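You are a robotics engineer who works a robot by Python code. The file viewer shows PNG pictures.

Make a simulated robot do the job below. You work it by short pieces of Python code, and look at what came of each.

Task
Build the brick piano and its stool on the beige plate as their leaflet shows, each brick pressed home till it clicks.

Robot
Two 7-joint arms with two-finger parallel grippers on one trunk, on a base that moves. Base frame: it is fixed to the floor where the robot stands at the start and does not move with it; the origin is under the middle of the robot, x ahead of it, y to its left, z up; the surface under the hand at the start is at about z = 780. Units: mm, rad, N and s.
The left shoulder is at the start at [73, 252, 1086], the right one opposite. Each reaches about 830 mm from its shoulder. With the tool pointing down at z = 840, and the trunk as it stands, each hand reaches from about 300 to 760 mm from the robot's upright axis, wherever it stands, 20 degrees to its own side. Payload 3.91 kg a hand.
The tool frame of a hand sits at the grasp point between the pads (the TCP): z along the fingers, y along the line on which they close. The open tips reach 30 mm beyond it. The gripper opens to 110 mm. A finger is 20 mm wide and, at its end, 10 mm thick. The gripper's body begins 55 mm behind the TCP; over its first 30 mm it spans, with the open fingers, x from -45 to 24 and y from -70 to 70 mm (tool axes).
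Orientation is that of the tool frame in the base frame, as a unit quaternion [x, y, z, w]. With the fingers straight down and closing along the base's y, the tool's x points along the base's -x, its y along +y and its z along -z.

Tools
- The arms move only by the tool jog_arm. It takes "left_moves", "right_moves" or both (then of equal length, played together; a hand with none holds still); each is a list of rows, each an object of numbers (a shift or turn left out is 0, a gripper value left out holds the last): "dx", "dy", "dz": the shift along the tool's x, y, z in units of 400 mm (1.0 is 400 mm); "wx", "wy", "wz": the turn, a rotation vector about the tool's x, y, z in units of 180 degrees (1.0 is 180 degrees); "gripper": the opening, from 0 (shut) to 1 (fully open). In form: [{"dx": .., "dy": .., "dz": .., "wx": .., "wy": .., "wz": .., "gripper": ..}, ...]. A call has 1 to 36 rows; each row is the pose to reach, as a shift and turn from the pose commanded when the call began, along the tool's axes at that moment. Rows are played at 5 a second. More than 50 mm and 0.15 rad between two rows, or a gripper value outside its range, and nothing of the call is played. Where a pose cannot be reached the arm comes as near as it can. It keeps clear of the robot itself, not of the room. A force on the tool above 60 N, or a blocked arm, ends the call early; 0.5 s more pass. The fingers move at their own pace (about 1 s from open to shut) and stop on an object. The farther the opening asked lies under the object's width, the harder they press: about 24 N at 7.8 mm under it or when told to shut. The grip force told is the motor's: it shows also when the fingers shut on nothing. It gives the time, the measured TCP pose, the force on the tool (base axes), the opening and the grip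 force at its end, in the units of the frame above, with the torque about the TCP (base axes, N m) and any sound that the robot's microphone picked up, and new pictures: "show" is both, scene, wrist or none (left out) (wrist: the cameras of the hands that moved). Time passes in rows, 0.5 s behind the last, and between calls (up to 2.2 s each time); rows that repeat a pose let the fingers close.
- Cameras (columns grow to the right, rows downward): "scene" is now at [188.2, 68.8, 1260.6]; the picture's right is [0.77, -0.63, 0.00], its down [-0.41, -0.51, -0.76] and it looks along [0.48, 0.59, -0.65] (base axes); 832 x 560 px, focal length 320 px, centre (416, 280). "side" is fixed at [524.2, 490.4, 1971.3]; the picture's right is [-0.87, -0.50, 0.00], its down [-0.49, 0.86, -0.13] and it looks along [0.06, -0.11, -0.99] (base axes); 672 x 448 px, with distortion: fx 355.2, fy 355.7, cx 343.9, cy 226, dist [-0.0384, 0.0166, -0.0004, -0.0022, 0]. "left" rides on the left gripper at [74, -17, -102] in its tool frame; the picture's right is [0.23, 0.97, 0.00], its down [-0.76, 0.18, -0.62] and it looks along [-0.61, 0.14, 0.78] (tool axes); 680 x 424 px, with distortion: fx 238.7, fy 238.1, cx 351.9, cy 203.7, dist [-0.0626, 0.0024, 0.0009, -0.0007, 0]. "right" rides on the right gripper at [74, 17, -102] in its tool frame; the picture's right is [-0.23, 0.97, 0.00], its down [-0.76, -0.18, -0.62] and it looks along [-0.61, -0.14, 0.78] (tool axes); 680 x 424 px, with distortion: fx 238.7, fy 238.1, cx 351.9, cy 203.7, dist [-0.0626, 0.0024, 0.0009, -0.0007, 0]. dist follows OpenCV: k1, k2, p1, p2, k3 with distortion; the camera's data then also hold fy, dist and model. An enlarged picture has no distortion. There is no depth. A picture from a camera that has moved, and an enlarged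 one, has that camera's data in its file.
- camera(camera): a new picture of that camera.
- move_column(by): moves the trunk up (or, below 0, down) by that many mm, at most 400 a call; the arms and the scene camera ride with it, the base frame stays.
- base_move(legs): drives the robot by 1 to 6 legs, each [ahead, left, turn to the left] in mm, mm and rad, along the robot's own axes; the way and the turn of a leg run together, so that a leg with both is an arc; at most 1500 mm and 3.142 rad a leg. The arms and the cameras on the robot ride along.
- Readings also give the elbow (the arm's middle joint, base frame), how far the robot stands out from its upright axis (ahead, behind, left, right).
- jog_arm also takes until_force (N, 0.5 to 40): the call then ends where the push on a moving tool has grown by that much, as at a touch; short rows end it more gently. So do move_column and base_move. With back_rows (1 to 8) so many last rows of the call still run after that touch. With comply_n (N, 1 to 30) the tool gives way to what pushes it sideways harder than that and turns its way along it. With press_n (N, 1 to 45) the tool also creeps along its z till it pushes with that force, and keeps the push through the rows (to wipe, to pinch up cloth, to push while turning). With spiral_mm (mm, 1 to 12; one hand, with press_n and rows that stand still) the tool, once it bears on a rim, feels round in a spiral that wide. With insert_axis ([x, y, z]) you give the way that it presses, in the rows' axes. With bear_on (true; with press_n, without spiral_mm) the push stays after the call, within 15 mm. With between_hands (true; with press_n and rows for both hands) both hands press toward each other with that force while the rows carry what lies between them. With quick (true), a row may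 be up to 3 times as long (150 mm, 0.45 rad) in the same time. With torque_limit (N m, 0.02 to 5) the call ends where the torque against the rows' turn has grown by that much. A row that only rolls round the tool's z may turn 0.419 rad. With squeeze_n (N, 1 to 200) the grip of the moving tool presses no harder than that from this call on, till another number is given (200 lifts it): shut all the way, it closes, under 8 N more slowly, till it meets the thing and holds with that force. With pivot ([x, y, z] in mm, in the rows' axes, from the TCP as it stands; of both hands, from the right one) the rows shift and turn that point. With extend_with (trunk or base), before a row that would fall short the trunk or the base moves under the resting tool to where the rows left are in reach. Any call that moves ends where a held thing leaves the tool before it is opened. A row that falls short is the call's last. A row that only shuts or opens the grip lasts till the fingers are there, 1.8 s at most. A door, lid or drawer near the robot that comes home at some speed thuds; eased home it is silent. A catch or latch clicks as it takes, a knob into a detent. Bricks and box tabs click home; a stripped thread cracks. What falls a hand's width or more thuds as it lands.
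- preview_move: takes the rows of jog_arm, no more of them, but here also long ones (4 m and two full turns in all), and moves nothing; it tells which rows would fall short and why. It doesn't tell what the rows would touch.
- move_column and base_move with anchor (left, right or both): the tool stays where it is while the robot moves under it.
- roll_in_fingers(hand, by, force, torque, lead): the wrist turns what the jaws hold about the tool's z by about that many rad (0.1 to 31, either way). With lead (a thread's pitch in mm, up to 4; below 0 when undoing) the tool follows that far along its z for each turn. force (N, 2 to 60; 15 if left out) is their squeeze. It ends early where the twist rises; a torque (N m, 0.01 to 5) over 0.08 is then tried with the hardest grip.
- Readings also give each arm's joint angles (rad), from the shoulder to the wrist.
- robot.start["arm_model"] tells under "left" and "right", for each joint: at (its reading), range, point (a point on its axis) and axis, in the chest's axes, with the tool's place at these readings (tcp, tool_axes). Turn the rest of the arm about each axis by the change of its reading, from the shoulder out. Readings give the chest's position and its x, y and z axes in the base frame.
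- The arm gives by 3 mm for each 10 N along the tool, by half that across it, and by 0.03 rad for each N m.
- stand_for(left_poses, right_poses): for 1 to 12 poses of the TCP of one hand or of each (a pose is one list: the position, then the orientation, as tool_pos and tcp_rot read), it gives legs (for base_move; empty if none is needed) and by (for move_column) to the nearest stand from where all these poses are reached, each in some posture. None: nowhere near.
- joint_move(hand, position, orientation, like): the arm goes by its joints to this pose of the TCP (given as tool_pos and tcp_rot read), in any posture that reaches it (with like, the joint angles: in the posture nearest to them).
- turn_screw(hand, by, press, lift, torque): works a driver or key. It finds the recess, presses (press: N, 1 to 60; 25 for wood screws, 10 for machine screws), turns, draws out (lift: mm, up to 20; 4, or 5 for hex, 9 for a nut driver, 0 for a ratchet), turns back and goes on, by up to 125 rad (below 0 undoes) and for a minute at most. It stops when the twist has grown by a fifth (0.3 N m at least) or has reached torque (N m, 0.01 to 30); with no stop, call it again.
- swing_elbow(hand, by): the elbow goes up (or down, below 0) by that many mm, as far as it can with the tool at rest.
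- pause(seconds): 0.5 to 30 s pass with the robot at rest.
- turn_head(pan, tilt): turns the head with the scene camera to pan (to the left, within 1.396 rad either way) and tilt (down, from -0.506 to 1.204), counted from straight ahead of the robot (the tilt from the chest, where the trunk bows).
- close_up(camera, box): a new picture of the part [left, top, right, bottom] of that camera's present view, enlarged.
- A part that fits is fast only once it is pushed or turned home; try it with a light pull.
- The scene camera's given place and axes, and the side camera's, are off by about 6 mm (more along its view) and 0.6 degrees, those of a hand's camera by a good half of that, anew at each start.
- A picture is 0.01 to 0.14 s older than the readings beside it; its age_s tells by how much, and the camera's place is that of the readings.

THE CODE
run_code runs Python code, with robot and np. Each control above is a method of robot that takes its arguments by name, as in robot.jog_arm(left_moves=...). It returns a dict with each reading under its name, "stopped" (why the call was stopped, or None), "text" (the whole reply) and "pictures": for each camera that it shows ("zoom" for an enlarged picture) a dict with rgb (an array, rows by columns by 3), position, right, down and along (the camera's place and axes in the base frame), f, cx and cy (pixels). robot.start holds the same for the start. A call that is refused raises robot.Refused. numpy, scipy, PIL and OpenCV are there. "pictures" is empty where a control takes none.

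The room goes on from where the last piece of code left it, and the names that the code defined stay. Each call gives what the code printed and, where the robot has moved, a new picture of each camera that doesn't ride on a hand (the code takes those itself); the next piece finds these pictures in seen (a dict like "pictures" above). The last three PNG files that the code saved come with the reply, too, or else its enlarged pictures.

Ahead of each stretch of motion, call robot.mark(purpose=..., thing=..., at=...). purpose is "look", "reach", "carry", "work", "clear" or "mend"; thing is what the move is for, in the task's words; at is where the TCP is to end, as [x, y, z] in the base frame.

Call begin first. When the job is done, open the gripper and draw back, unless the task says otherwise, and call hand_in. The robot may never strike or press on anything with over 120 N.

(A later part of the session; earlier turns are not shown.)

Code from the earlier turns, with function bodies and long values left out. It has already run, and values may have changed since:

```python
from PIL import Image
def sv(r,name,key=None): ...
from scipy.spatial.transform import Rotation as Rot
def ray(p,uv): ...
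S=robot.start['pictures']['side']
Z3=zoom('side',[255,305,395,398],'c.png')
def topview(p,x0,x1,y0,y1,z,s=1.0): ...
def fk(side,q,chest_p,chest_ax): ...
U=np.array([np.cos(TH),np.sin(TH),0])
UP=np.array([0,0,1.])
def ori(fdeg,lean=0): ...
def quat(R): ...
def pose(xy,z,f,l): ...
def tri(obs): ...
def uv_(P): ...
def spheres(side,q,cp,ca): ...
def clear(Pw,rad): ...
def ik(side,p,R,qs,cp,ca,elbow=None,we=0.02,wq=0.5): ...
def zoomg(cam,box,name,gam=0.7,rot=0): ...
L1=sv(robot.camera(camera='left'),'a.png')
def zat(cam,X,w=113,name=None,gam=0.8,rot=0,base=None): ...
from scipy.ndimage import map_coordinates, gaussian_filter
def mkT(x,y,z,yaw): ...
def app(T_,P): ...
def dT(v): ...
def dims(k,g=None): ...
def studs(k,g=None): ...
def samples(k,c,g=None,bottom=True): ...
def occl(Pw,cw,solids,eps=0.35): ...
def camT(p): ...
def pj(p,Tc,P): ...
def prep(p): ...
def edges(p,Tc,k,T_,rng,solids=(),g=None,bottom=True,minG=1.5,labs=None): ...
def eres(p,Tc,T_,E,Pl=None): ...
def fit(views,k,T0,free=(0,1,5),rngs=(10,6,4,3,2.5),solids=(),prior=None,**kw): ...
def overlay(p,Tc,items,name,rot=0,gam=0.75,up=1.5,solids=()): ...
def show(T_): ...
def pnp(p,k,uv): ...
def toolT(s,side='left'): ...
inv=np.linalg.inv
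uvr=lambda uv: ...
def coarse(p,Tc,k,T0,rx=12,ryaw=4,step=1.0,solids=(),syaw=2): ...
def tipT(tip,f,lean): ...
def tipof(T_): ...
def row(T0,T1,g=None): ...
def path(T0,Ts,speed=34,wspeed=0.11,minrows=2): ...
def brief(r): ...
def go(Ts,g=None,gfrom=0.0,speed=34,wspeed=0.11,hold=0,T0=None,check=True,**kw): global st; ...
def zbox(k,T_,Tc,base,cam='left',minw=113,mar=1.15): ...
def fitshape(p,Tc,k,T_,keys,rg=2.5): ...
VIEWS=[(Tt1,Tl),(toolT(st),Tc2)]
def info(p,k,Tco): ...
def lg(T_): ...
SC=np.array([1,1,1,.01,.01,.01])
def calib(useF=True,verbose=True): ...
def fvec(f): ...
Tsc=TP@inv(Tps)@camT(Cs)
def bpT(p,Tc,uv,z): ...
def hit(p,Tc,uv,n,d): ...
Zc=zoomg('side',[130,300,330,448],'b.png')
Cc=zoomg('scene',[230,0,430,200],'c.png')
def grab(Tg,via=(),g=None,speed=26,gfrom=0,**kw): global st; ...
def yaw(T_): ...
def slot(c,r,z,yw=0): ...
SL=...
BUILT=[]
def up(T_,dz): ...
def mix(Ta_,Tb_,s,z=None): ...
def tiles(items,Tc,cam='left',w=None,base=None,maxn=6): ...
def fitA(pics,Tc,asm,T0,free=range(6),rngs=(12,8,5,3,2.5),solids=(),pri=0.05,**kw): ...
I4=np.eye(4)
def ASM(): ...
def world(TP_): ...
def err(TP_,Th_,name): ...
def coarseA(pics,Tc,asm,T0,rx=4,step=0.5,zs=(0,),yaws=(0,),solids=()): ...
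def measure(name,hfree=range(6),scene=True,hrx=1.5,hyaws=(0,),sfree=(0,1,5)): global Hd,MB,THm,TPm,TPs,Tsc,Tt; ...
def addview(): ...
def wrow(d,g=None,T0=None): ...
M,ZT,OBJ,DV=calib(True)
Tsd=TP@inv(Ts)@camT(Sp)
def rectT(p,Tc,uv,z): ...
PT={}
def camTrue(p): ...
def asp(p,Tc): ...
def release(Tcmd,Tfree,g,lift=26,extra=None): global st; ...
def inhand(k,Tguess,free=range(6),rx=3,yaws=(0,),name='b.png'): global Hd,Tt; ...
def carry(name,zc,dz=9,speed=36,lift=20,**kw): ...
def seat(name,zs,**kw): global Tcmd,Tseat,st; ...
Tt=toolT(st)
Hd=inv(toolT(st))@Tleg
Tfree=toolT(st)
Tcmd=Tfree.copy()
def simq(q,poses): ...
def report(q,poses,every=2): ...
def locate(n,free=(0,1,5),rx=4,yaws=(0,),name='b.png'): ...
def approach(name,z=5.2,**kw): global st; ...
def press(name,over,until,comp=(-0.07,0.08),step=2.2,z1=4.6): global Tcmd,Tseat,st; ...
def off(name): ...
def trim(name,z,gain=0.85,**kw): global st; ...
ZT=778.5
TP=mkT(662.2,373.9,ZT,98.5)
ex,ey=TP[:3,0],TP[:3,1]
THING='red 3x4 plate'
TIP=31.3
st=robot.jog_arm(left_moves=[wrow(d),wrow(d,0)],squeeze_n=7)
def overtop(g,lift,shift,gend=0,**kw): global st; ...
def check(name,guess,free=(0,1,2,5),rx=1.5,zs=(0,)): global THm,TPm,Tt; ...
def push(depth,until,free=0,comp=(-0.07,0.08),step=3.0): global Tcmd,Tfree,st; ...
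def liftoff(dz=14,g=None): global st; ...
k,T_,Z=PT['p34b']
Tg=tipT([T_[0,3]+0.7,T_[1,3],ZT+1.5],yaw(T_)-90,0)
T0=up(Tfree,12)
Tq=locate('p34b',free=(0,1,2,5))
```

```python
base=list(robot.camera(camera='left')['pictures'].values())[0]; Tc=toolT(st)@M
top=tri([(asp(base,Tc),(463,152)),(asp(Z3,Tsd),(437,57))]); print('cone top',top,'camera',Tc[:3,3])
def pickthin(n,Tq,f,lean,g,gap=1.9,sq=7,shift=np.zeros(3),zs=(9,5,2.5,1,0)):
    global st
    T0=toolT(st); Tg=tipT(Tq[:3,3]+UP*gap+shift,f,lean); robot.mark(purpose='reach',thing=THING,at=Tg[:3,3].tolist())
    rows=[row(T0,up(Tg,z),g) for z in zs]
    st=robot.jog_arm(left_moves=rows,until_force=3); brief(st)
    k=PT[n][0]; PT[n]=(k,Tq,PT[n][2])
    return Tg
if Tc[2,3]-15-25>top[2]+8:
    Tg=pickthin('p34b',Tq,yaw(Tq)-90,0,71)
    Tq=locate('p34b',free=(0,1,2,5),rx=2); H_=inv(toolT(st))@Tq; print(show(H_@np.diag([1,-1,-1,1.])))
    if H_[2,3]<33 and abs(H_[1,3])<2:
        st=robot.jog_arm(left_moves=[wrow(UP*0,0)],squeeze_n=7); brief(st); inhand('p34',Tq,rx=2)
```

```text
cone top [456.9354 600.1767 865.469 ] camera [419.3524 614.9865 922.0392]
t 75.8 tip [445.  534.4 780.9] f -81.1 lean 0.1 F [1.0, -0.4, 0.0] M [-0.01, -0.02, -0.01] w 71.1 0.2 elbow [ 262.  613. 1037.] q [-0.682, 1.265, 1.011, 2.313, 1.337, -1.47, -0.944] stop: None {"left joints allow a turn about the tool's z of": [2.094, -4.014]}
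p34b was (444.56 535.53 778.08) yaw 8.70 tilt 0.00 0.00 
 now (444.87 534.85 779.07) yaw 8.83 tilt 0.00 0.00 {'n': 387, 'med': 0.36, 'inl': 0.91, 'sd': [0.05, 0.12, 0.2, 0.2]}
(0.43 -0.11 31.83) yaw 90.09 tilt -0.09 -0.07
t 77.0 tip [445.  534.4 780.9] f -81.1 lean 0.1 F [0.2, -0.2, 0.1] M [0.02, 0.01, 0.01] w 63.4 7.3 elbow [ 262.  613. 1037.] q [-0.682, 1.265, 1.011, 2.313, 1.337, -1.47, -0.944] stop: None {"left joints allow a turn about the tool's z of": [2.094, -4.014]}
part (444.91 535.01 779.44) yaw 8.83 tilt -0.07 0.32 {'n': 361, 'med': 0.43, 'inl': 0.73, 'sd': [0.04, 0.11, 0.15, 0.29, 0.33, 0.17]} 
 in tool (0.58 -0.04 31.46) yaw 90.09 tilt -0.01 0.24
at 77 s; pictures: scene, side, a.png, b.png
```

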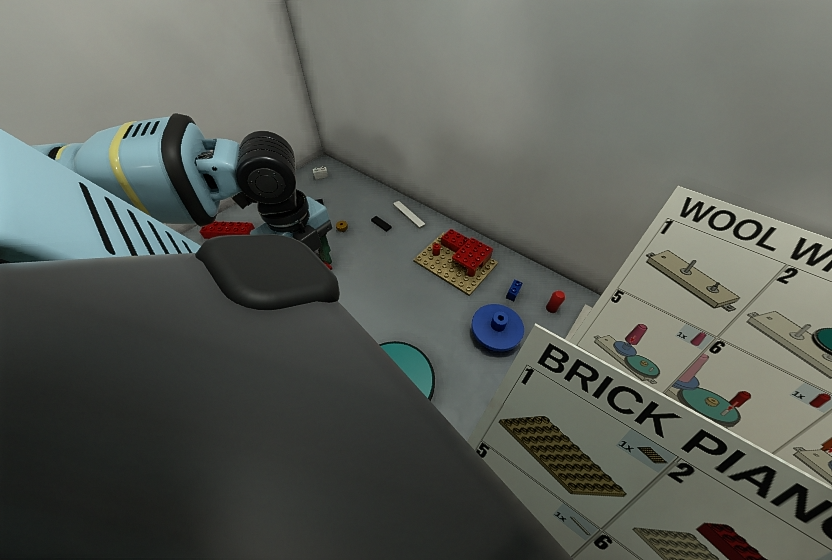

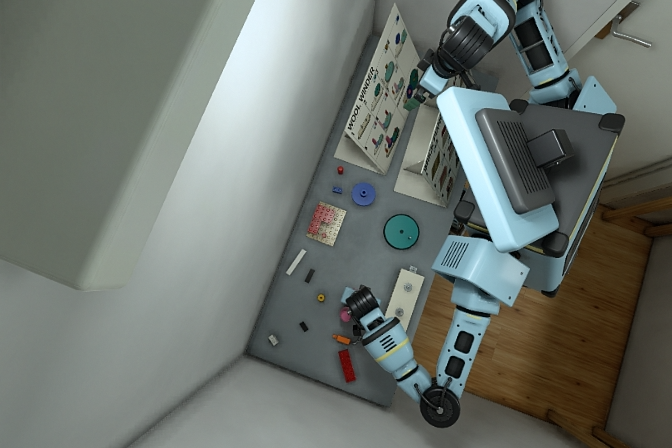

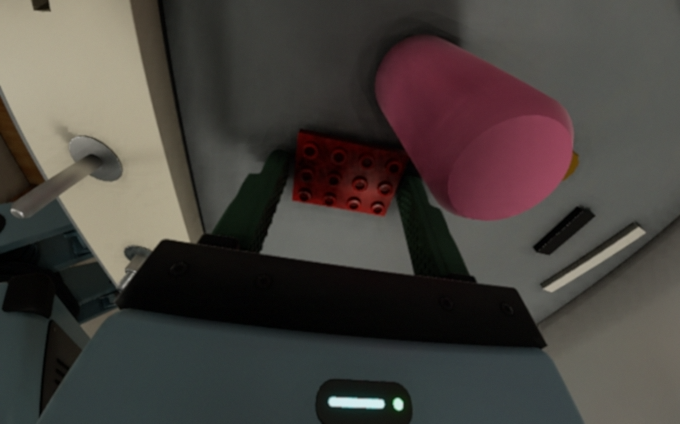

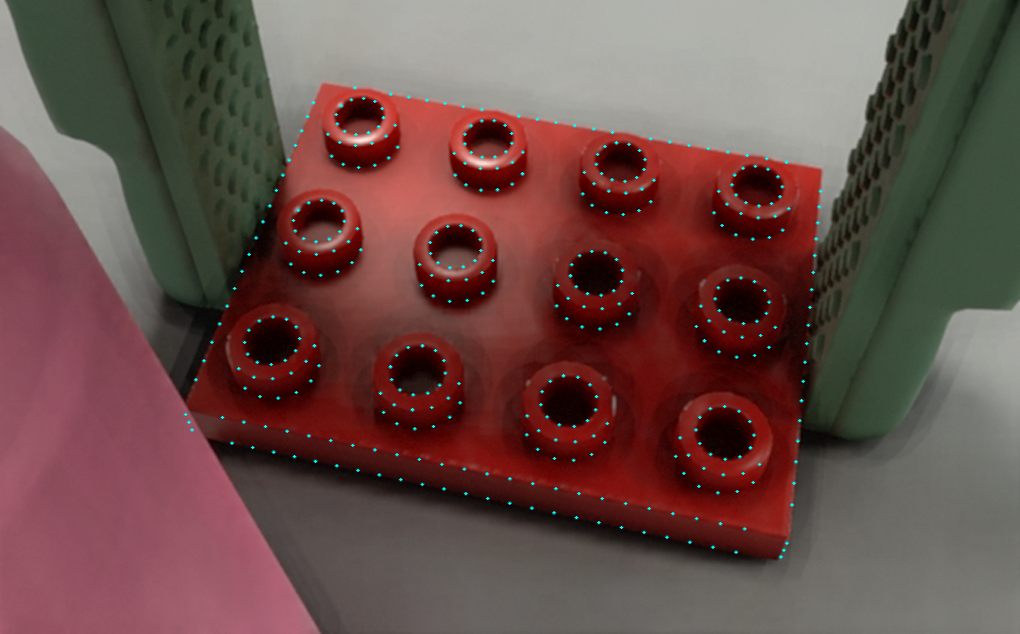

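```python
T0=toolT(st); Tpl=TP@SL['pL'][1]@inv(Hd); Th=up(Tpl,7.5); Th[:3,3]+=3*ex
robot.mark(purpose='carry',thing=THING,at=Tpl[:3,3].tolist())
go([up(T0,16),mix(T0,Th,0.2,818),mix(T0,Th,0.6,829),mix(T0,Th,0.95,828),Th],speed=36,squeeze_n=12)
measure('pL')
```

```text
t 79.5 tip [675.  402.5 812. ] f -81.1 lean 0.1 F [-0.2, 0.6, 0.2] M [0.01, 0.02, 0.03] w 63.3 11.6 elbow [ 526.  502. 1120.] q [-0.742, 2.19, 1.065, 1.751, 1.684, -1.272, -0.677] stop: None {"left joints allow a turn about the tool's z of": [2.269, -3.665]}
held in tool (0.63 -0.12 31.29) yaw 90.25 tilt -0.27 -0.05 {'n': 362, 'med': 0.32, 'inl': 0.79, 'sd': [0.04, 0.09, 0.12, 0.27, 0.32, 0.17]}
plate (660.96 373.42 777.84) yaw 98.47 tilt -0.12 -0.18 {'n': 811, 'med': 0.34, 'inl': 0.88, 'sd': [0.05, 0.04, 0.06, 0.16, 0.15, 0.08]}
HAND: held vs slot (2.19 3.43 7.16) yaw 0.20 tilt 0.36 -0.09
SCENE: held vs slot (2.15 3.62 7.16) yaw 2.13 tilt 0.36 -0.07 {'n': 225, 'med': 0.82, 'inl': 0.58, 'sd': [0.22, 0.2, 0.83]} plate moved (4.30 -2.05 -1.23) yaw -0.08 tilt -0.52 -1.08 0.73
at 80 s; pictures: scene, side, a.png, b.png
```

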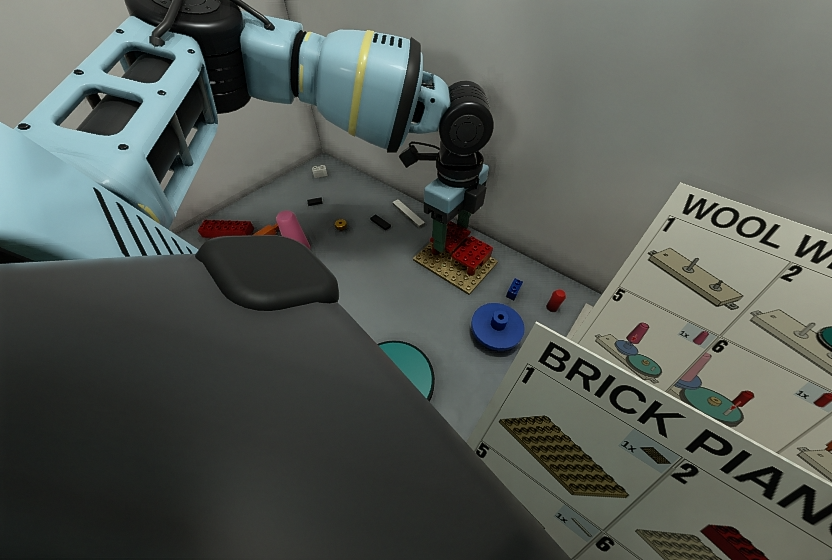

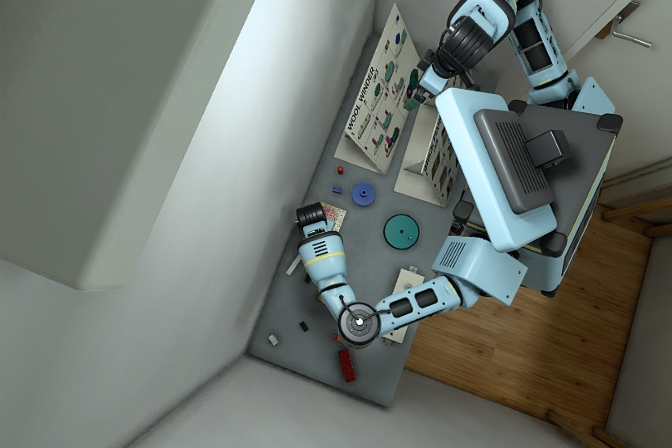

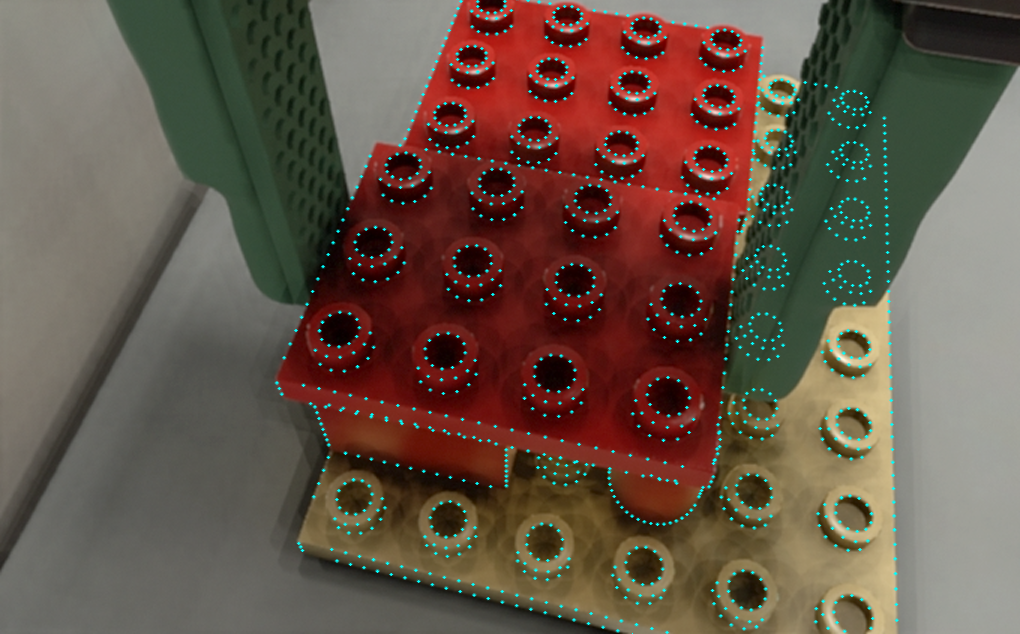

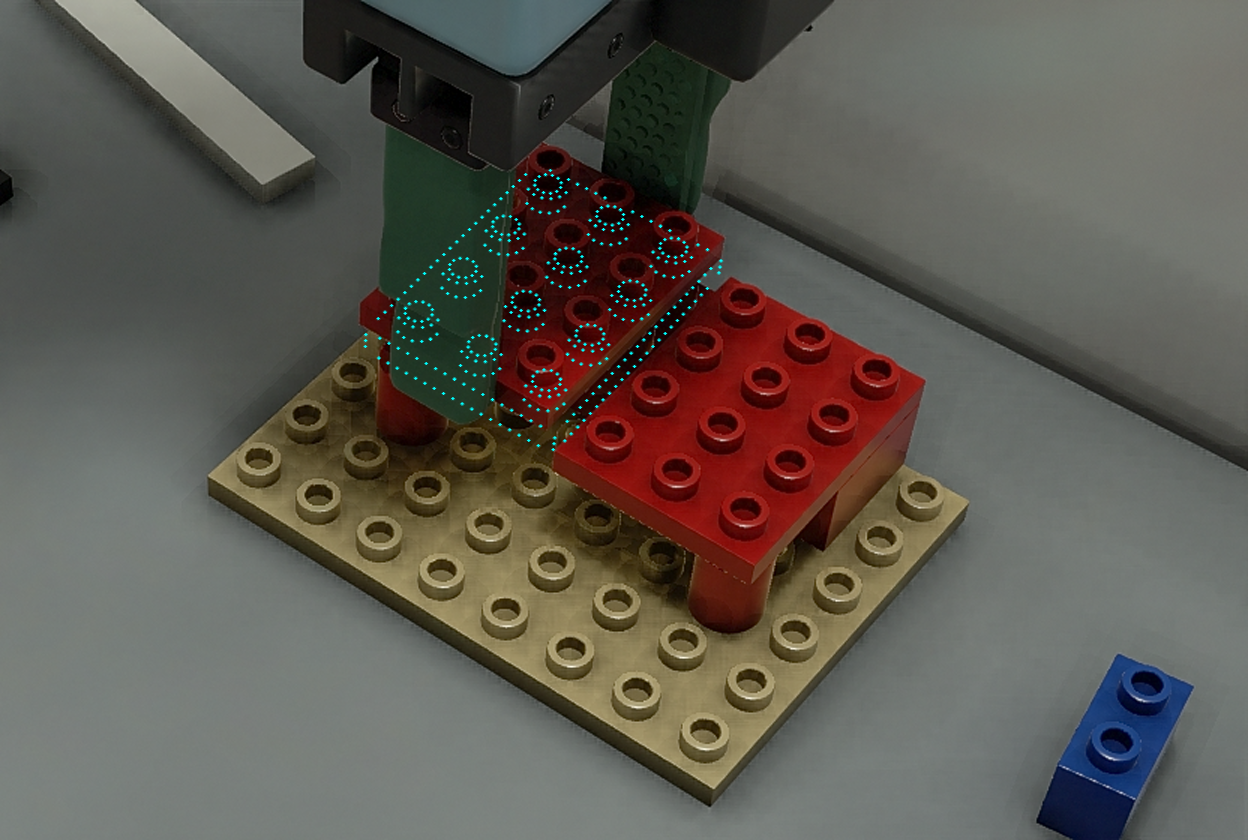

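```python
print(st['chest position'],st['chest axes'],st['right_contact_force'],st['right_tool_pos'],st['robot x, y, heading'])
def trim(name,z,gain=0.85,aim=(0,0),dyaw=0,**kw):
    global st
    o=off(name); Rs=(TPm@SL[name][1])[:3,:3]; d=-(Rs[:,:2]@(o[:2]-np.array(aim)))*gain; d[2]=0
    dz=z-o[2]; T0=toolT(st); robot.mark(purpose='carry',thing=THING,at=(T0[:3,3]+d+UP*dz).tolist())
    Rz=mkT(0,0,0,dyaw); c=np.eye(4); c[:3,3]=THm[:3,3]; T1=c@Rz@inv(c)@T0; T1[:3,3]+=d
    st=robot.jog_arm(left_moves=[row(T0,up(T1,dz*0.2)),row(T0,up(T1,dz))]); brief(st); measure(name,scene=False,**kw)
trim('pL',4.8,gain=0.9,aim=(0,1.0))
if off('pL')[2]<5.6: trim('pL',3.3,gain=0.8,aim=(0,0.05))
```

```text
[210.1, 70.9, 1085.1] [[0.8526, 0.0015, -0.5225], [-0.0018, 1.0, 0.0], [0.5225, 0.0009, 0.8526]] [-0.5, 0.7, -0.5] [582.4, 2.4, 1175.8] [151.2, 70.5, 0.003]
t 80.3 tip [673.  401.4 811.8] f -81.1 lean 0.1 F [0.0, 0.3, 0.1] M [-0.01, 0.0, 0.0] w 63.3 12.0 elbow [ 526.  502. 1120.] q [-0.742, 2.19, 1.063, 1.763, 1.681, -1.269, -0.667] stop: None {"left joints allow a turn about the tool's z of": [2.269, -3.665]}
held in tool (0.60 -0.09 31.35) yaw 90.23 tilt -0.22 -0.07 {'n': 357, 'med': 0.36, 'inl': 0.77, 'sd': [0.05, 0.11, 0.15, 0.29, 0.38, 0.2]}
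plate (661.19 374.64 779.08) yaw 98.51 tilt -0.12 -0.15 {'n': 831, 'med': 0.35, 'inl': 0.88, 'sd': [0.05, 0.04, 0.06, 0.15, 0.14, 0.08]}
HAND: held vs slot (-0.32 1.42 5.68) yaw 0.18 tilt 0.27 -0.12
at 80 s; pictures: scene, side, a.png
```

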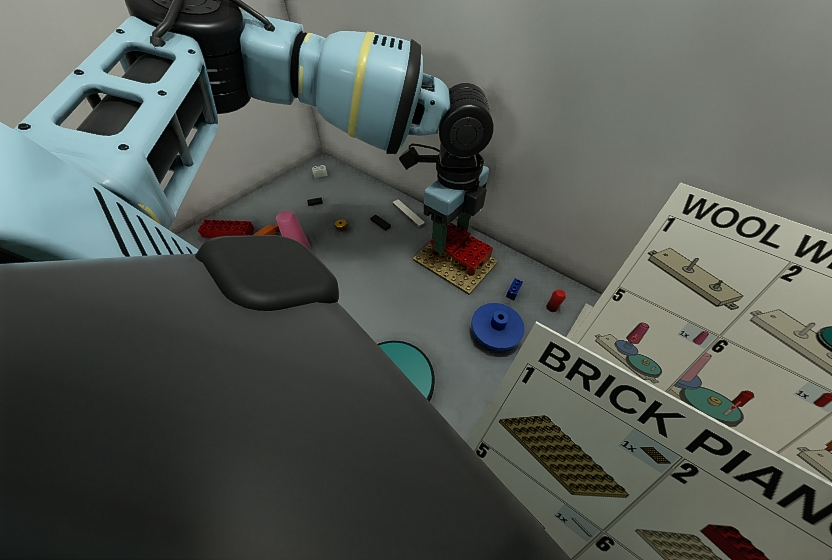

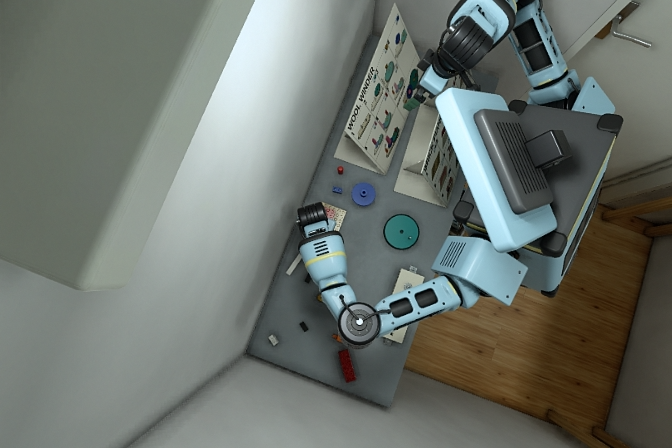

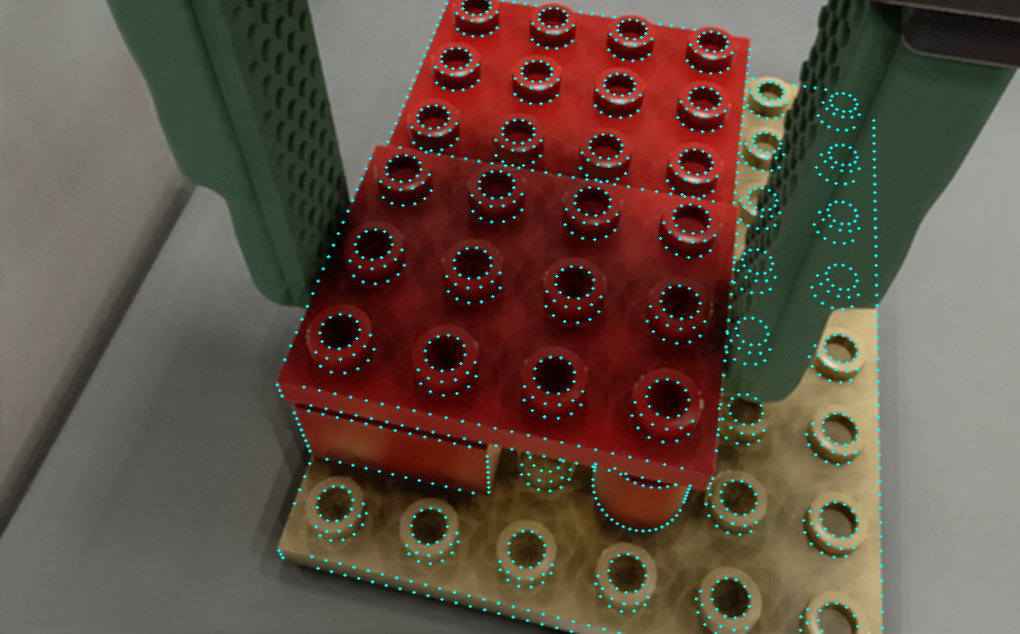

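```python
def slidein(name,z,gain=0.9,aim=(0,0),**kw):
    global st
    o=off(name); Rs=(TPm@SL[name][1])[:3,:3]; d=-(Rs[:,:2]@(o[:2]-np.array(aim)))*gain; d[2]=0; dz=z-o[2]; zm=min(4.7-o[2],0)
    robot.mark(purpose='carry',thing=THING,at=(toolT(st)[:3,3]+d+UP*dz).tolist())
    st=robot.jog_arm(left_moves=[wrow(d*0.5+UP*zm),wrow(d+UP*zm),wrow(d+UP*dz)]); brief(st); measure(name,scene=False,**kw)
slidein('pL',3.2)
```

```text
t 81.2 tip [672.8 399.5 809.8] f -81.2 lean 0.2 F [0.5, 0.3, 1.9] M [0.02, -0.03, -0.02] w 63.3 11.4 elbow [ 527.  500. 1119.] q [-0.745, 2.194, 1.059, 1.765, 1.676, -1.262, -0.661] stop: None {"left joints allow a turn about the tool's z of": [2.269, -3.665]}
held in tool (0.59 -0.08 31.36) yaw 90.19 tilt -0.17 -0.08 {'n': 358, 'med': 0.37, 'inl': 0.78, 'sd': [0.05, 0.1, 0.14, 0.27, 0.38, 0.2]}
plate (660.51 374.05 779.29) yaw 98.64 tilt -0.12 -0.11 {'n': 842, 'med': 0.37, 'inl': 0.85, 'sd': [0.05, 0.04, 0.06, 0.16, 0.14, 0.08]}
HAND: held vs slot (-0.07 -0.04 3.48) yaw -0.07 tilt 0.12 -0.05
at 81 s; pictures: scene, side, a.png
```

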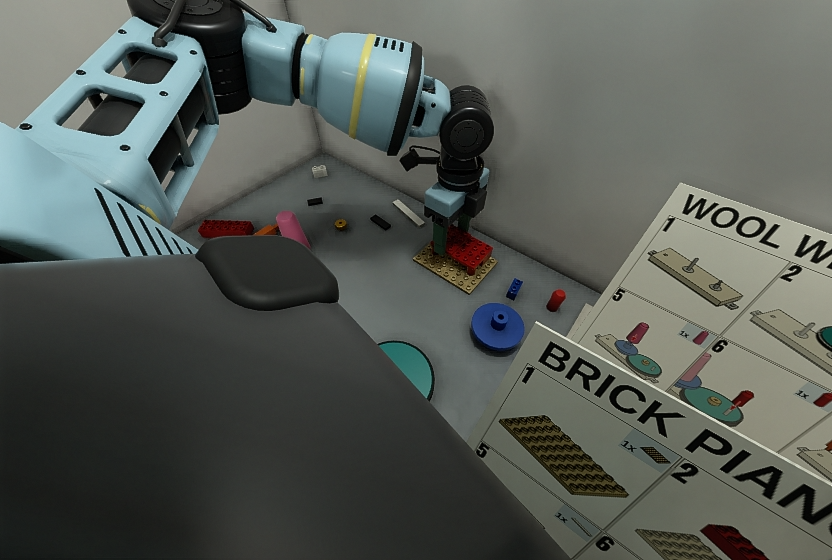

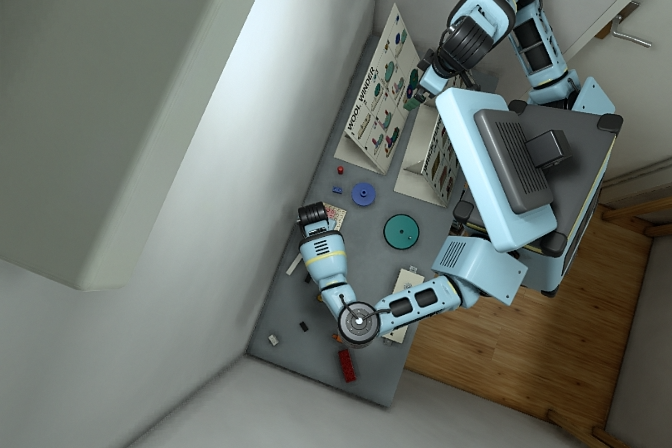

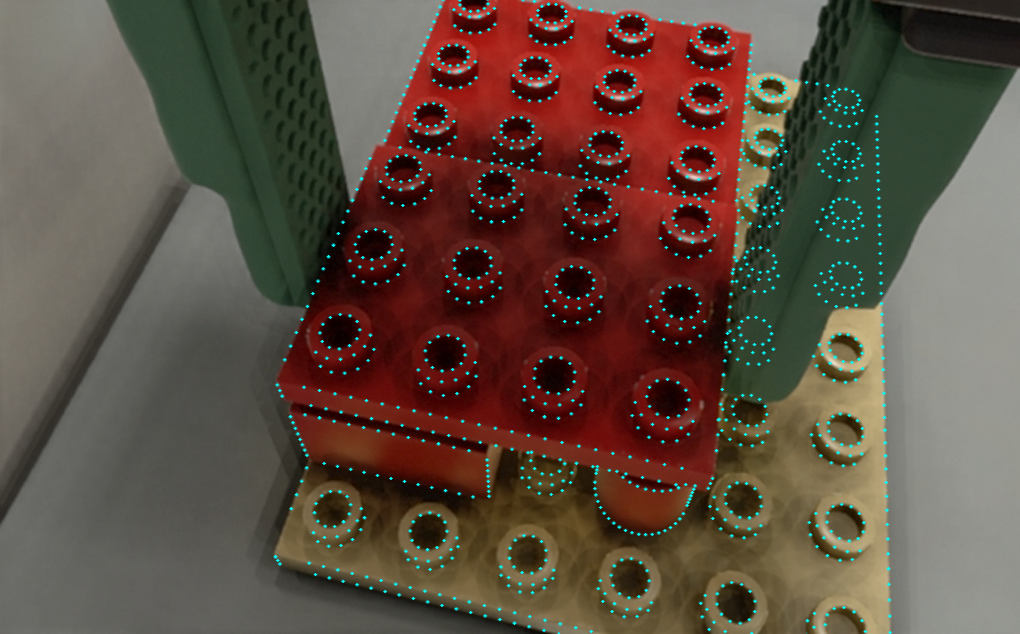

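```python
overtop(70,14.5,-9.6*ey+1.5*ex)
check('pL',mkT(0,0,3.6,0))
if np.hypot(*off('pL')[:2])<0.6:
    gap=app(inv(TPm),app(Tt,[0,0,TIP]))[2]-(25.6+3.6+10.2)
    push(17,34,free=gap); check('pL',mkT(0,0,0,0),free=range(6),zs=(0,1,2,3))
```

```text
t 85.8 tip [682.  402.6 822.7] f -81.4 lean 0.2 F [0.0, 0.0, -0.4] M [0.01, -0.02, 0.02] w 0.2 12.2 elbow [ 527.  498. 1126.] q [-0.724, 2.206, 1.066, 1.721, 1.712, -1.286, -0.7] stop: None {"left joints allow a turn about the tool's z of": [2.269, -3.665]}
plate (660.38 373.82 778.98) yaw 98.56 tilt 0.00 -0.09 0.28 | HAND part vs slot (-0.05 -0.02 3.40) yaw 0.01 tilt 0.00 0.00 {'n': 280, 'med': 0.5, 'inl': 0.76, 'sd': [0.04, 0.11, 0.23, 0.14]}
tip in plate (col,row,z) [ 1.92  0.89 42.38]
t 87.5 tip [682.4 402.2 816.4] f -81.4 lean 0.6 F [-1.3, 1.3, 27.7] M [0.08, 0.09, -0.02] w 0.2 11.9 elbow [ 530.  497. 1119.] q [-0.737, 2.208, 1.058, 1.719, 1.7, -1.262, -0.698] stop: None {"left joints allow a turn about the tool's z of": [2.269, -3.665], 'heard': 'click'}
plate (660.76 373.52 778.87) yaw 98.59 tilt -0.13 -0.21 0.33 | HAND part vs slot (-0.02 -0.16 -0.19) yaw -0.08 tilt -0.01 -0.04 {'n': 282, 'med': 0.45, 'inl': 0.83, 'sd': [0.05, 0.12, 0.17, 0.4, 0.43, 0.22]}
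tip in plate (col,row,z) [ 1.93  0.89 36.08]
at 88 s; pictures: scene, side, a.png
```

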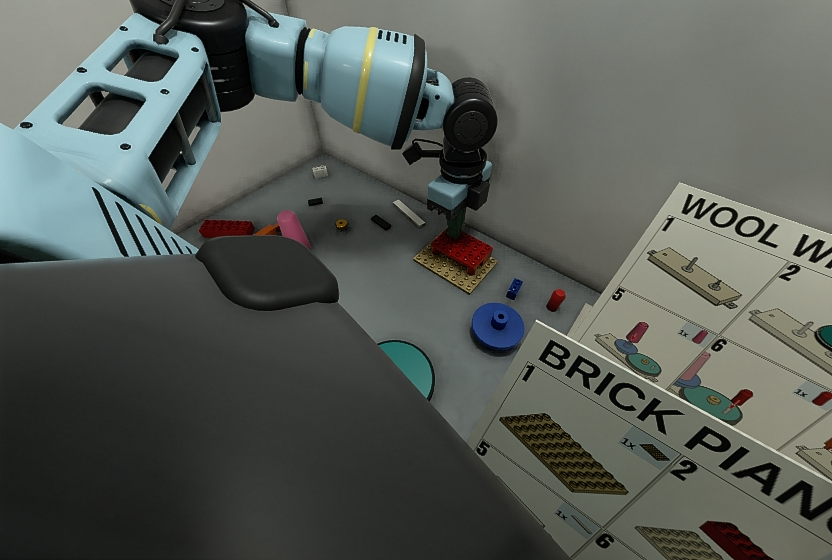

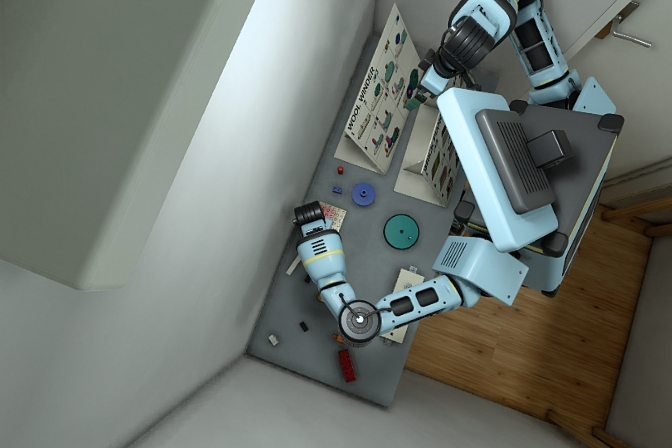

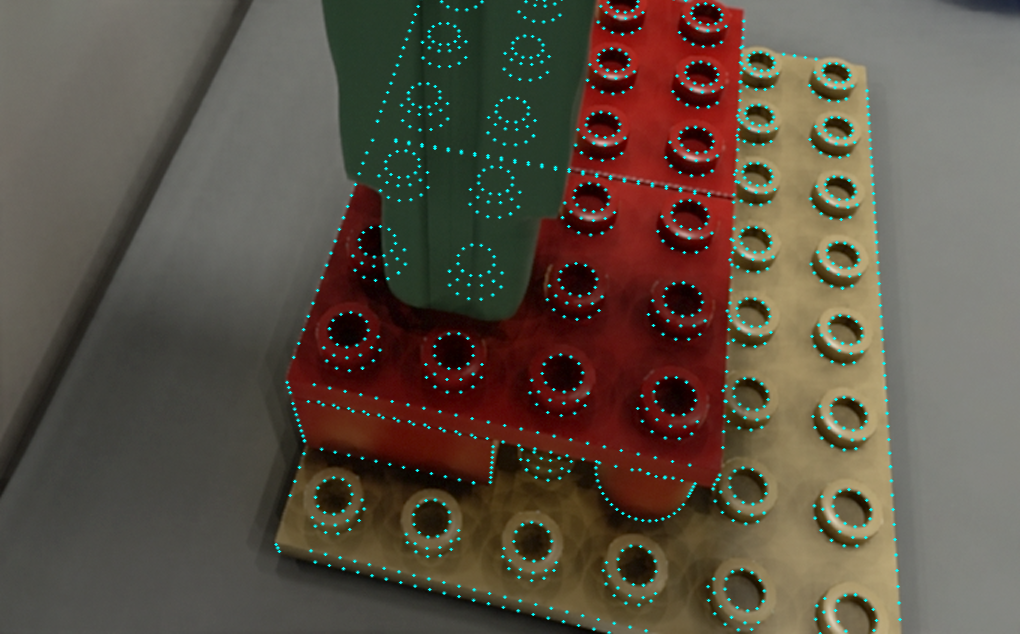

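```python
BUILT.append('pL'); TP=mkT(660.9,373.7,778.8,98.55); ZT=778.7
def darkline(p,a,b,w=10,n=40):
    g=gaussian_filter(p['rgb'].astype(float).mean(2),0.8); a=np.array(a,float); b=np.array(b,float); t=(b-a)/np.linalg.norm(b-a); nn=np.array([-t[1],t[0]]); s=np.arange(-w,w,.25); out=[]
    for f_ in np.linspace(0,1,n):
        c=a+(b-a)*f_; pr=sum(map_coordinates(g,[(c+t*o)[1]+nn[1]*s,(c+t*o)[0]+nn[0]*s],order=1) for o in range(-3,4)); out.append(c+nn*s[np.abs(np.gradient(pr)).argmax()]+.5)
    return np.array(out)
def bearing(p,Tc,uv):
    v=ray(asp(p,Tc),uv); Q=uv_(v); a=np.degrees(np.arctan2(Q[:,1],Q[:,0])); return uv_(Tc[:3,3])[:2],np.median(a),a[:10].mean(),a[-10:].mean()
B=[bearing(Zc,Tsd,darkline(Zc,(30,443),(330,200))),bearing(Cc,Tsc,darkline(Cc,(293,4),(345,215))),bearing(L1,VIEWS[0][0]@dT(DV[0]*SC)@M,darkline(L1,(516,236),(660,410),w=12))]
for o,a,a0,a1 in B: print(o.round(1),round(a,2),round(a0,2),round(a1,2),[ (vv,round(o[0]+(vv-o[1])/np.tan(np.radians(a)),1)) for vv in (755,760,765,770)])
print('left wall at floor',uv_(bpT(S,Tsd,[(450,385),(420,372)],0)))
Zf=zoomg('side',[380,330,520,423],'a.png'); Image.fromarray(L1['rgb']).save('b.png')
```

```text
[603.  391.9] 59.34 59.25 59.52 [(755, np.float64(818.3)), (760, np.float64(821.2)), (765, np.float64(824.2)), (770, np.float64(827.2))]
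[356.7  69.5] 56.4 56.36 56.45 [(755, np.float64(812.2)), (760, np.float64(815.5)), (765, np.float64(818.8)), (770, np.float64(822.1))]
[486.9 393.3] 48.03 47.63 50.1 [(755, np.float64(812.3)), (760, np.float64(816.8)), (765, np.float64(821.3)), (770, np.float64(825.8))]
left wall at floor [[-140.3946  764.7982    0.    ]
 [  33.7706  755.4267    0.    ]]
at 88 s; pictures: a.png, b.png
```

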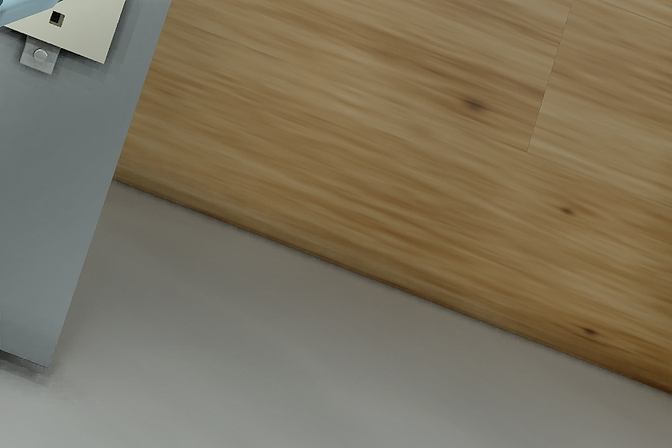

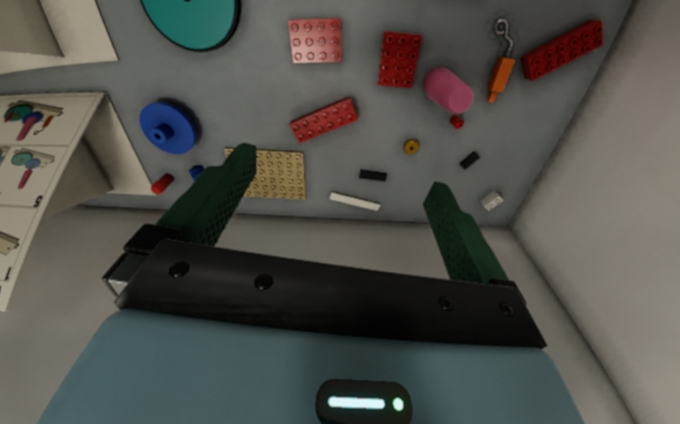

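```python
def rollT(T_,deg):
    T2=T_.copy(); T2[:3,:3]=T_[:3,:3]@Rot.from_euler('x',deg,degrees=True).as_matrix(); T2[:3,3]=tipof(T_)-30*T2[:3,2]; return T2
def wallgap(T_,w=30):
    hw=max(56.5,w/2+15); P_=[(x,y,z) for x in(-24,24) for y in(-hw,hw) for z in(-55,-105)]+[(-45,y,z) for y in(-22,22) for z in(-55,-105)]
    P_+=[(58*np.cos(a),58*np.sin(a),z) for a in np.linspace(0,6.28,24) for z in(-150,-235)]+[(78+a,-15+b,-97+c_) for a in(-26,26) for b in(-26,26) for c_ in(-26,26)]
    Q=uv_(app(T_,P_)); return round(820-Q[:,0].max(),1),round(758-Q[:,1].max(),1)
THING='white 1x6 tile'
k,T_,Z=PT['wt']; Tg=rollT(tipT(T_[:3,3]-34*T_[:3,0]+UP*3.3,yaw(T_)-180,0),-5); print(wallgap(Tg))
T0=up(Tfree,12); Th=up(Tg,14); Th[:3,3]+=-4*U
robot.mark(purpose='reach',thing=THING,at=Tg[:3,3].tolist())
go([up(Tfree,-2),T0,mix(T0,Th,0.6,828),mix(T0,Th,0.93,812),Th],g=28,gfrom=0.2,speed=30,T0=Tcmd)
print(wallgap(toolT(st)))
Tq=locate('wt',free=(0,1,2,5),yaws=(-1,0,1))
```

```text
(np.float64(11.6), np.float64(259.1))
t 88.7 tip [682.4 410.2 831.7] f -83.2 lean 0.7 F [-0.2, 0.0, -0.1] M [-0.04, 0.0, 0.01] w 28.0 0.2 elbow [ 521.  502. 1130.] q [-0.689, 2.187, 1.045, 1.731, 1.719, -1.286, -0.747] stop: stopped in row 4 (right hand): the arm was blocked (arm near the robot's body); the commanded pose is now the measured one {"left joints allow a turn about the tool's z of": [2.269, -3.84], 'stops so far': 1, 'stopped in row 4 (right hand)': "the arm was blocked (arm near the robot's body); the commanded pose is now the measured one"}
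(np.float64(23.7), np.float64(357.2))
wt was (685.84 535.81 778.86) yaw 85.34 tilt 0.00 0.00 
 now (684.42 532.32 785.83) yaw 85.35 tilt 0.00 0.00 {'n': 39, 'med': 0.03, 'inl': 1.0, 'sd': [0.33, 0.78, 3.76, 1.68]}
at 89 s; pictures: scene, side, a.png, b.png
```

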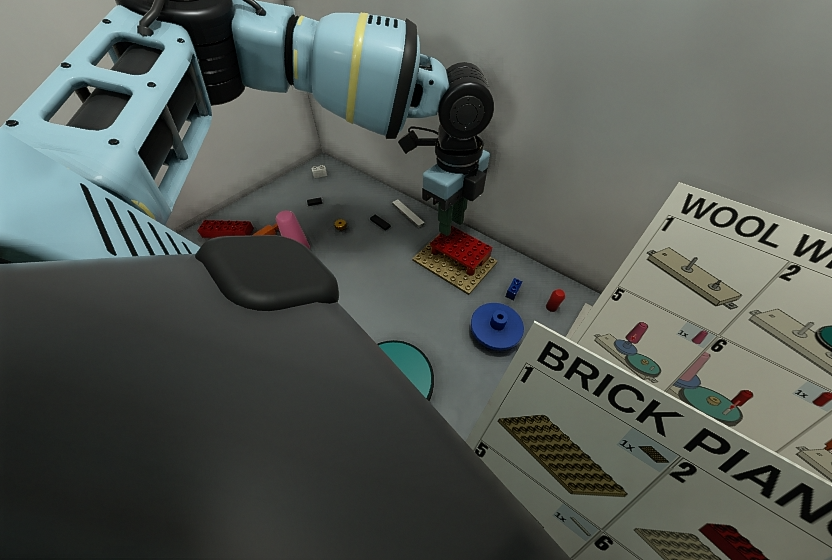

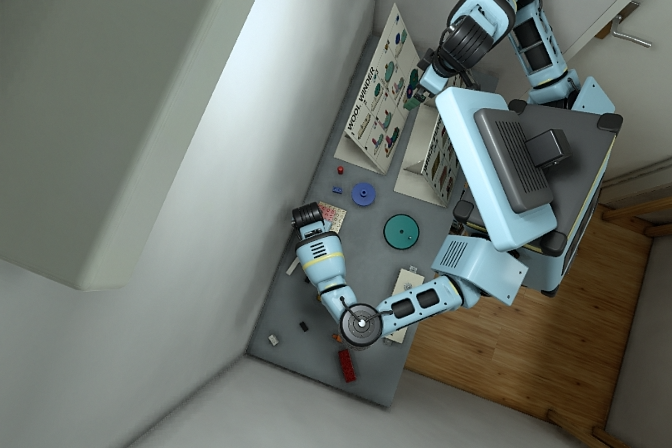

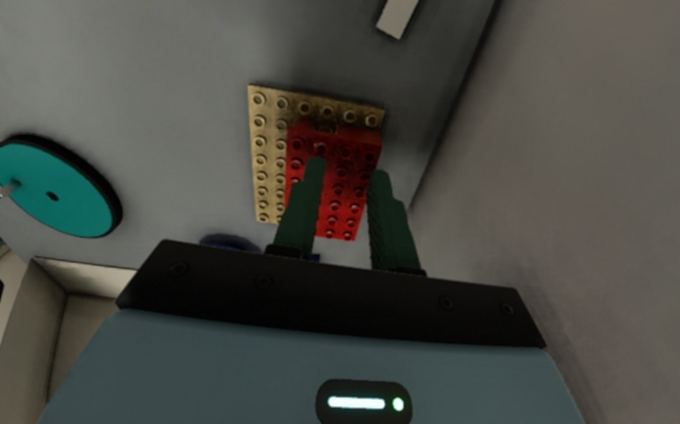

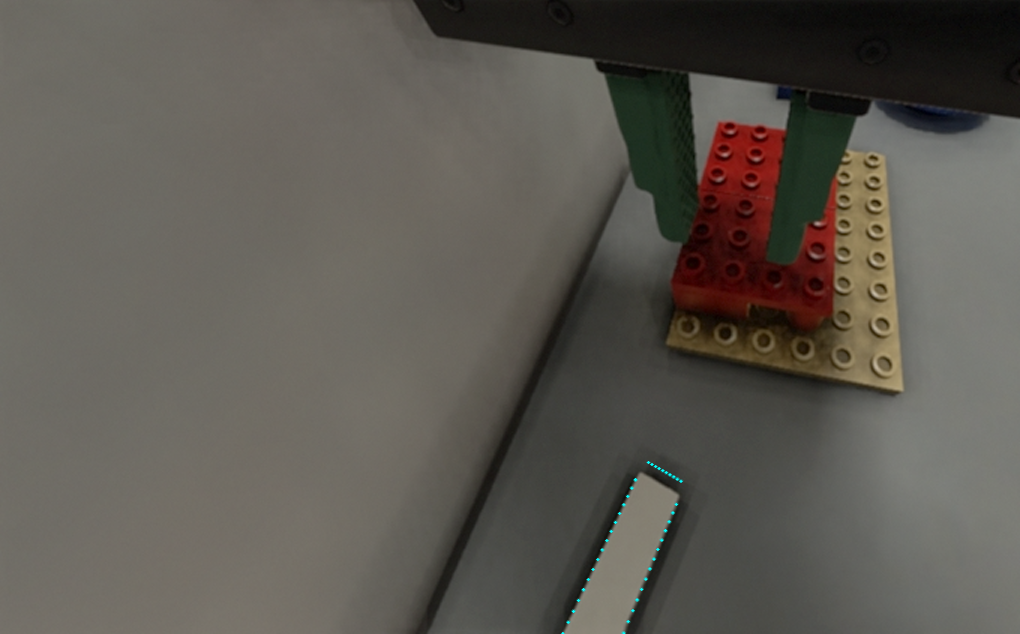

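```python
print(st['text'])
zoomg('side',[400,0,640,160],'a.png'); R1=sv(robot.camera(camera='right'),'b.png')
pts,tcp,Rt,ax=fk('right',st['right_joint angles'],st['chest position'],st['chest axes']); print(pts.round(),tcp)
```

```text
time_s: 88.7
left_tool_pos: [682.1, 410.3, 861.7]
left_tcp_rot: [0.664, 0.748, 0.003, 0.005]
left_contact_force: [-0.2, 0.0, -0.1]
left_torque: [-0.04, 0.0, 0.01]
left_width: 28.0
left_grasp_force: 0.2
left_joint angles: [-0.689, 2.187, 1.045, 1.731, 1.719, -1.286, -0.747]
left_elbow: [433.4, 580.1, 1129.7]
right_tool_pos: [582.5, 1.7, 1176.0]
right_tcp_rot: [-0.001, 0.991, 0.002, 0.131]
right_contact_force: [0.0, 0.6, 0.4]
right_torque: [0.02, -0.03, -0.01]
right_width: 110.2
right_grasp_force: 0.1
right_joint angles: [2.588, 0.379, -1.22, 1.754, 1.855, -1.943, 1.464]
right_elbow: [510.7, -278.3, 1224.2]
left joints allow a turn about the tool's z of: [2.269, -3.84]
trunk travel left (down, up): [-338.0, 176.0]
robot x, y, heading: [151.2, 70.4, 0.003]
stands out: [587.0, 309.0, 586.0, 418.0]
chest position: [210.5, 72.1, 1084.5]
chest axes: [[0.8526, 0.0017, -0.5225], [-0.0017, 1.0, 0.0005], [0.5225, 0.0005, 0.8526]]
head pan, tilt: [0.85, 0.902]
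stops so far: 1
stopped in row 4 (right hand): the arm was blocked (arm near the robot's body); the commanded pose is now the measured one
[[ 228. -110. 1074.]
 [ 228. -180. 1074.]
 [ 311. -217. 1116.]
 [ 509. -276. 1227.]
 [ 534. -192. 1279.]
 [ 534.    2. 1359.]
 [ 548.    2. 1305.]] [ 583.3717    2.3628 1175.0803]
at 89 s; pictures: a.png, b.png
```

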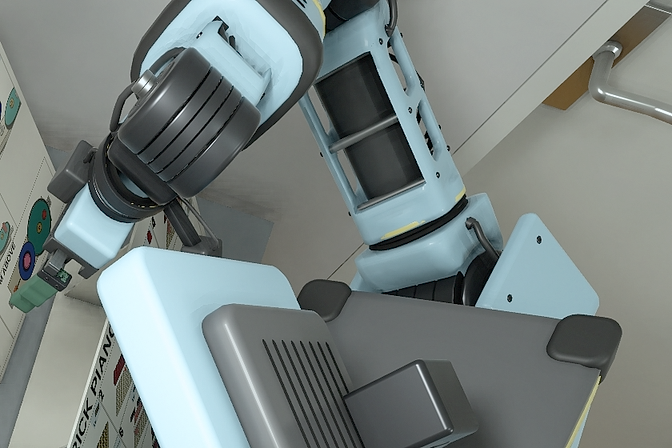

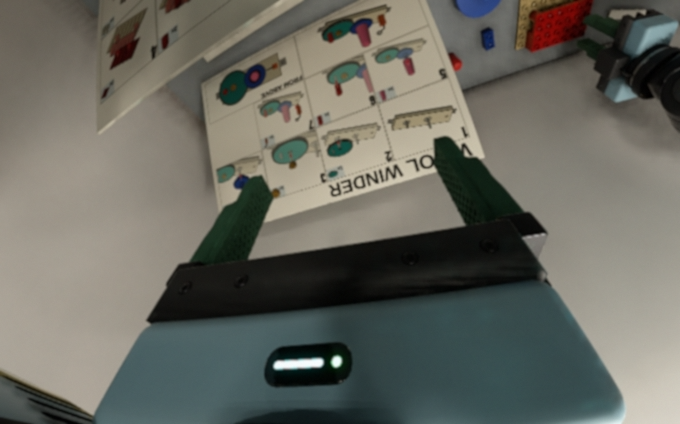

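```python
TR=toolT(st,'right'); rows=[]
for s_ in (0.35,0.75,1):
    T1=TR.copy(); T1[:3,3]+=np.array([30,-55,0])*s_; rows.append(row(TR,T1))
print(robot.preview_move(right_moves=rows)['text'])
robot.mark(purpose='mend',thing='idle right hand (more room from the head)',at=T1[:3,3].tolist())
st=robot.jog_arm(right_moves=rows); print(st['stopped'],st['right_tool_pos'],st['right_elbow'],st['right_contact_force'],st['right_joint angles'])
if not st['stopped']:
    T0=toolT(st); robot.mark(purpose='reach',thing=THING,at=Tg[:3,3].tolist())
    go([mix(T0,Th,0.6,826),mix(T0,Th,0.93,810),Th],g=28,speed=30)
    print(wallgap(toolT(st)))
    Tq=locate('wt',free=(0,1,2,5),yaws=(-1,0,1))
```

```text
every row is in reach
None [613.0, -52.8, 1176.2] [483.6, -323.8, 1233.1] [-0.7, 0.0, 0.4] [2.651, 0.531, -1.342, 1.737, 1.876, -1.88, 1.279]
t 91.4 tip [678.4 502.2 796.9] f -94.5 lean 5.1 F [-0.1, -0.5, -0.8] M [-0.04, -0.02, -0.05] w 28.0 0.0 elbow [ 482.  546. 1110.] q [-0.707, 2.007, 0.979, 1.682, 1.632, -1.175, -1.145] stop: None {"left joints allow a turn about the tool's z of": [1.745, -4.014], 'stops so far': 1}
(np.float64(16.4), np.float64(258.4))
wt was (685.84 535.81 778.86) yaw 85.34 tilt 0.00 0.00 
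 now (683.82 535.60 779.57) yaw 85.39 tilt 0.00 0.00 {'n': 134, 'med': 0.53, 'inl': 0.57, 'sd': [0.14, 0.18, 0.52, 0.46]}
at 91 s; pictures: scene, side, a.png, b.png
```

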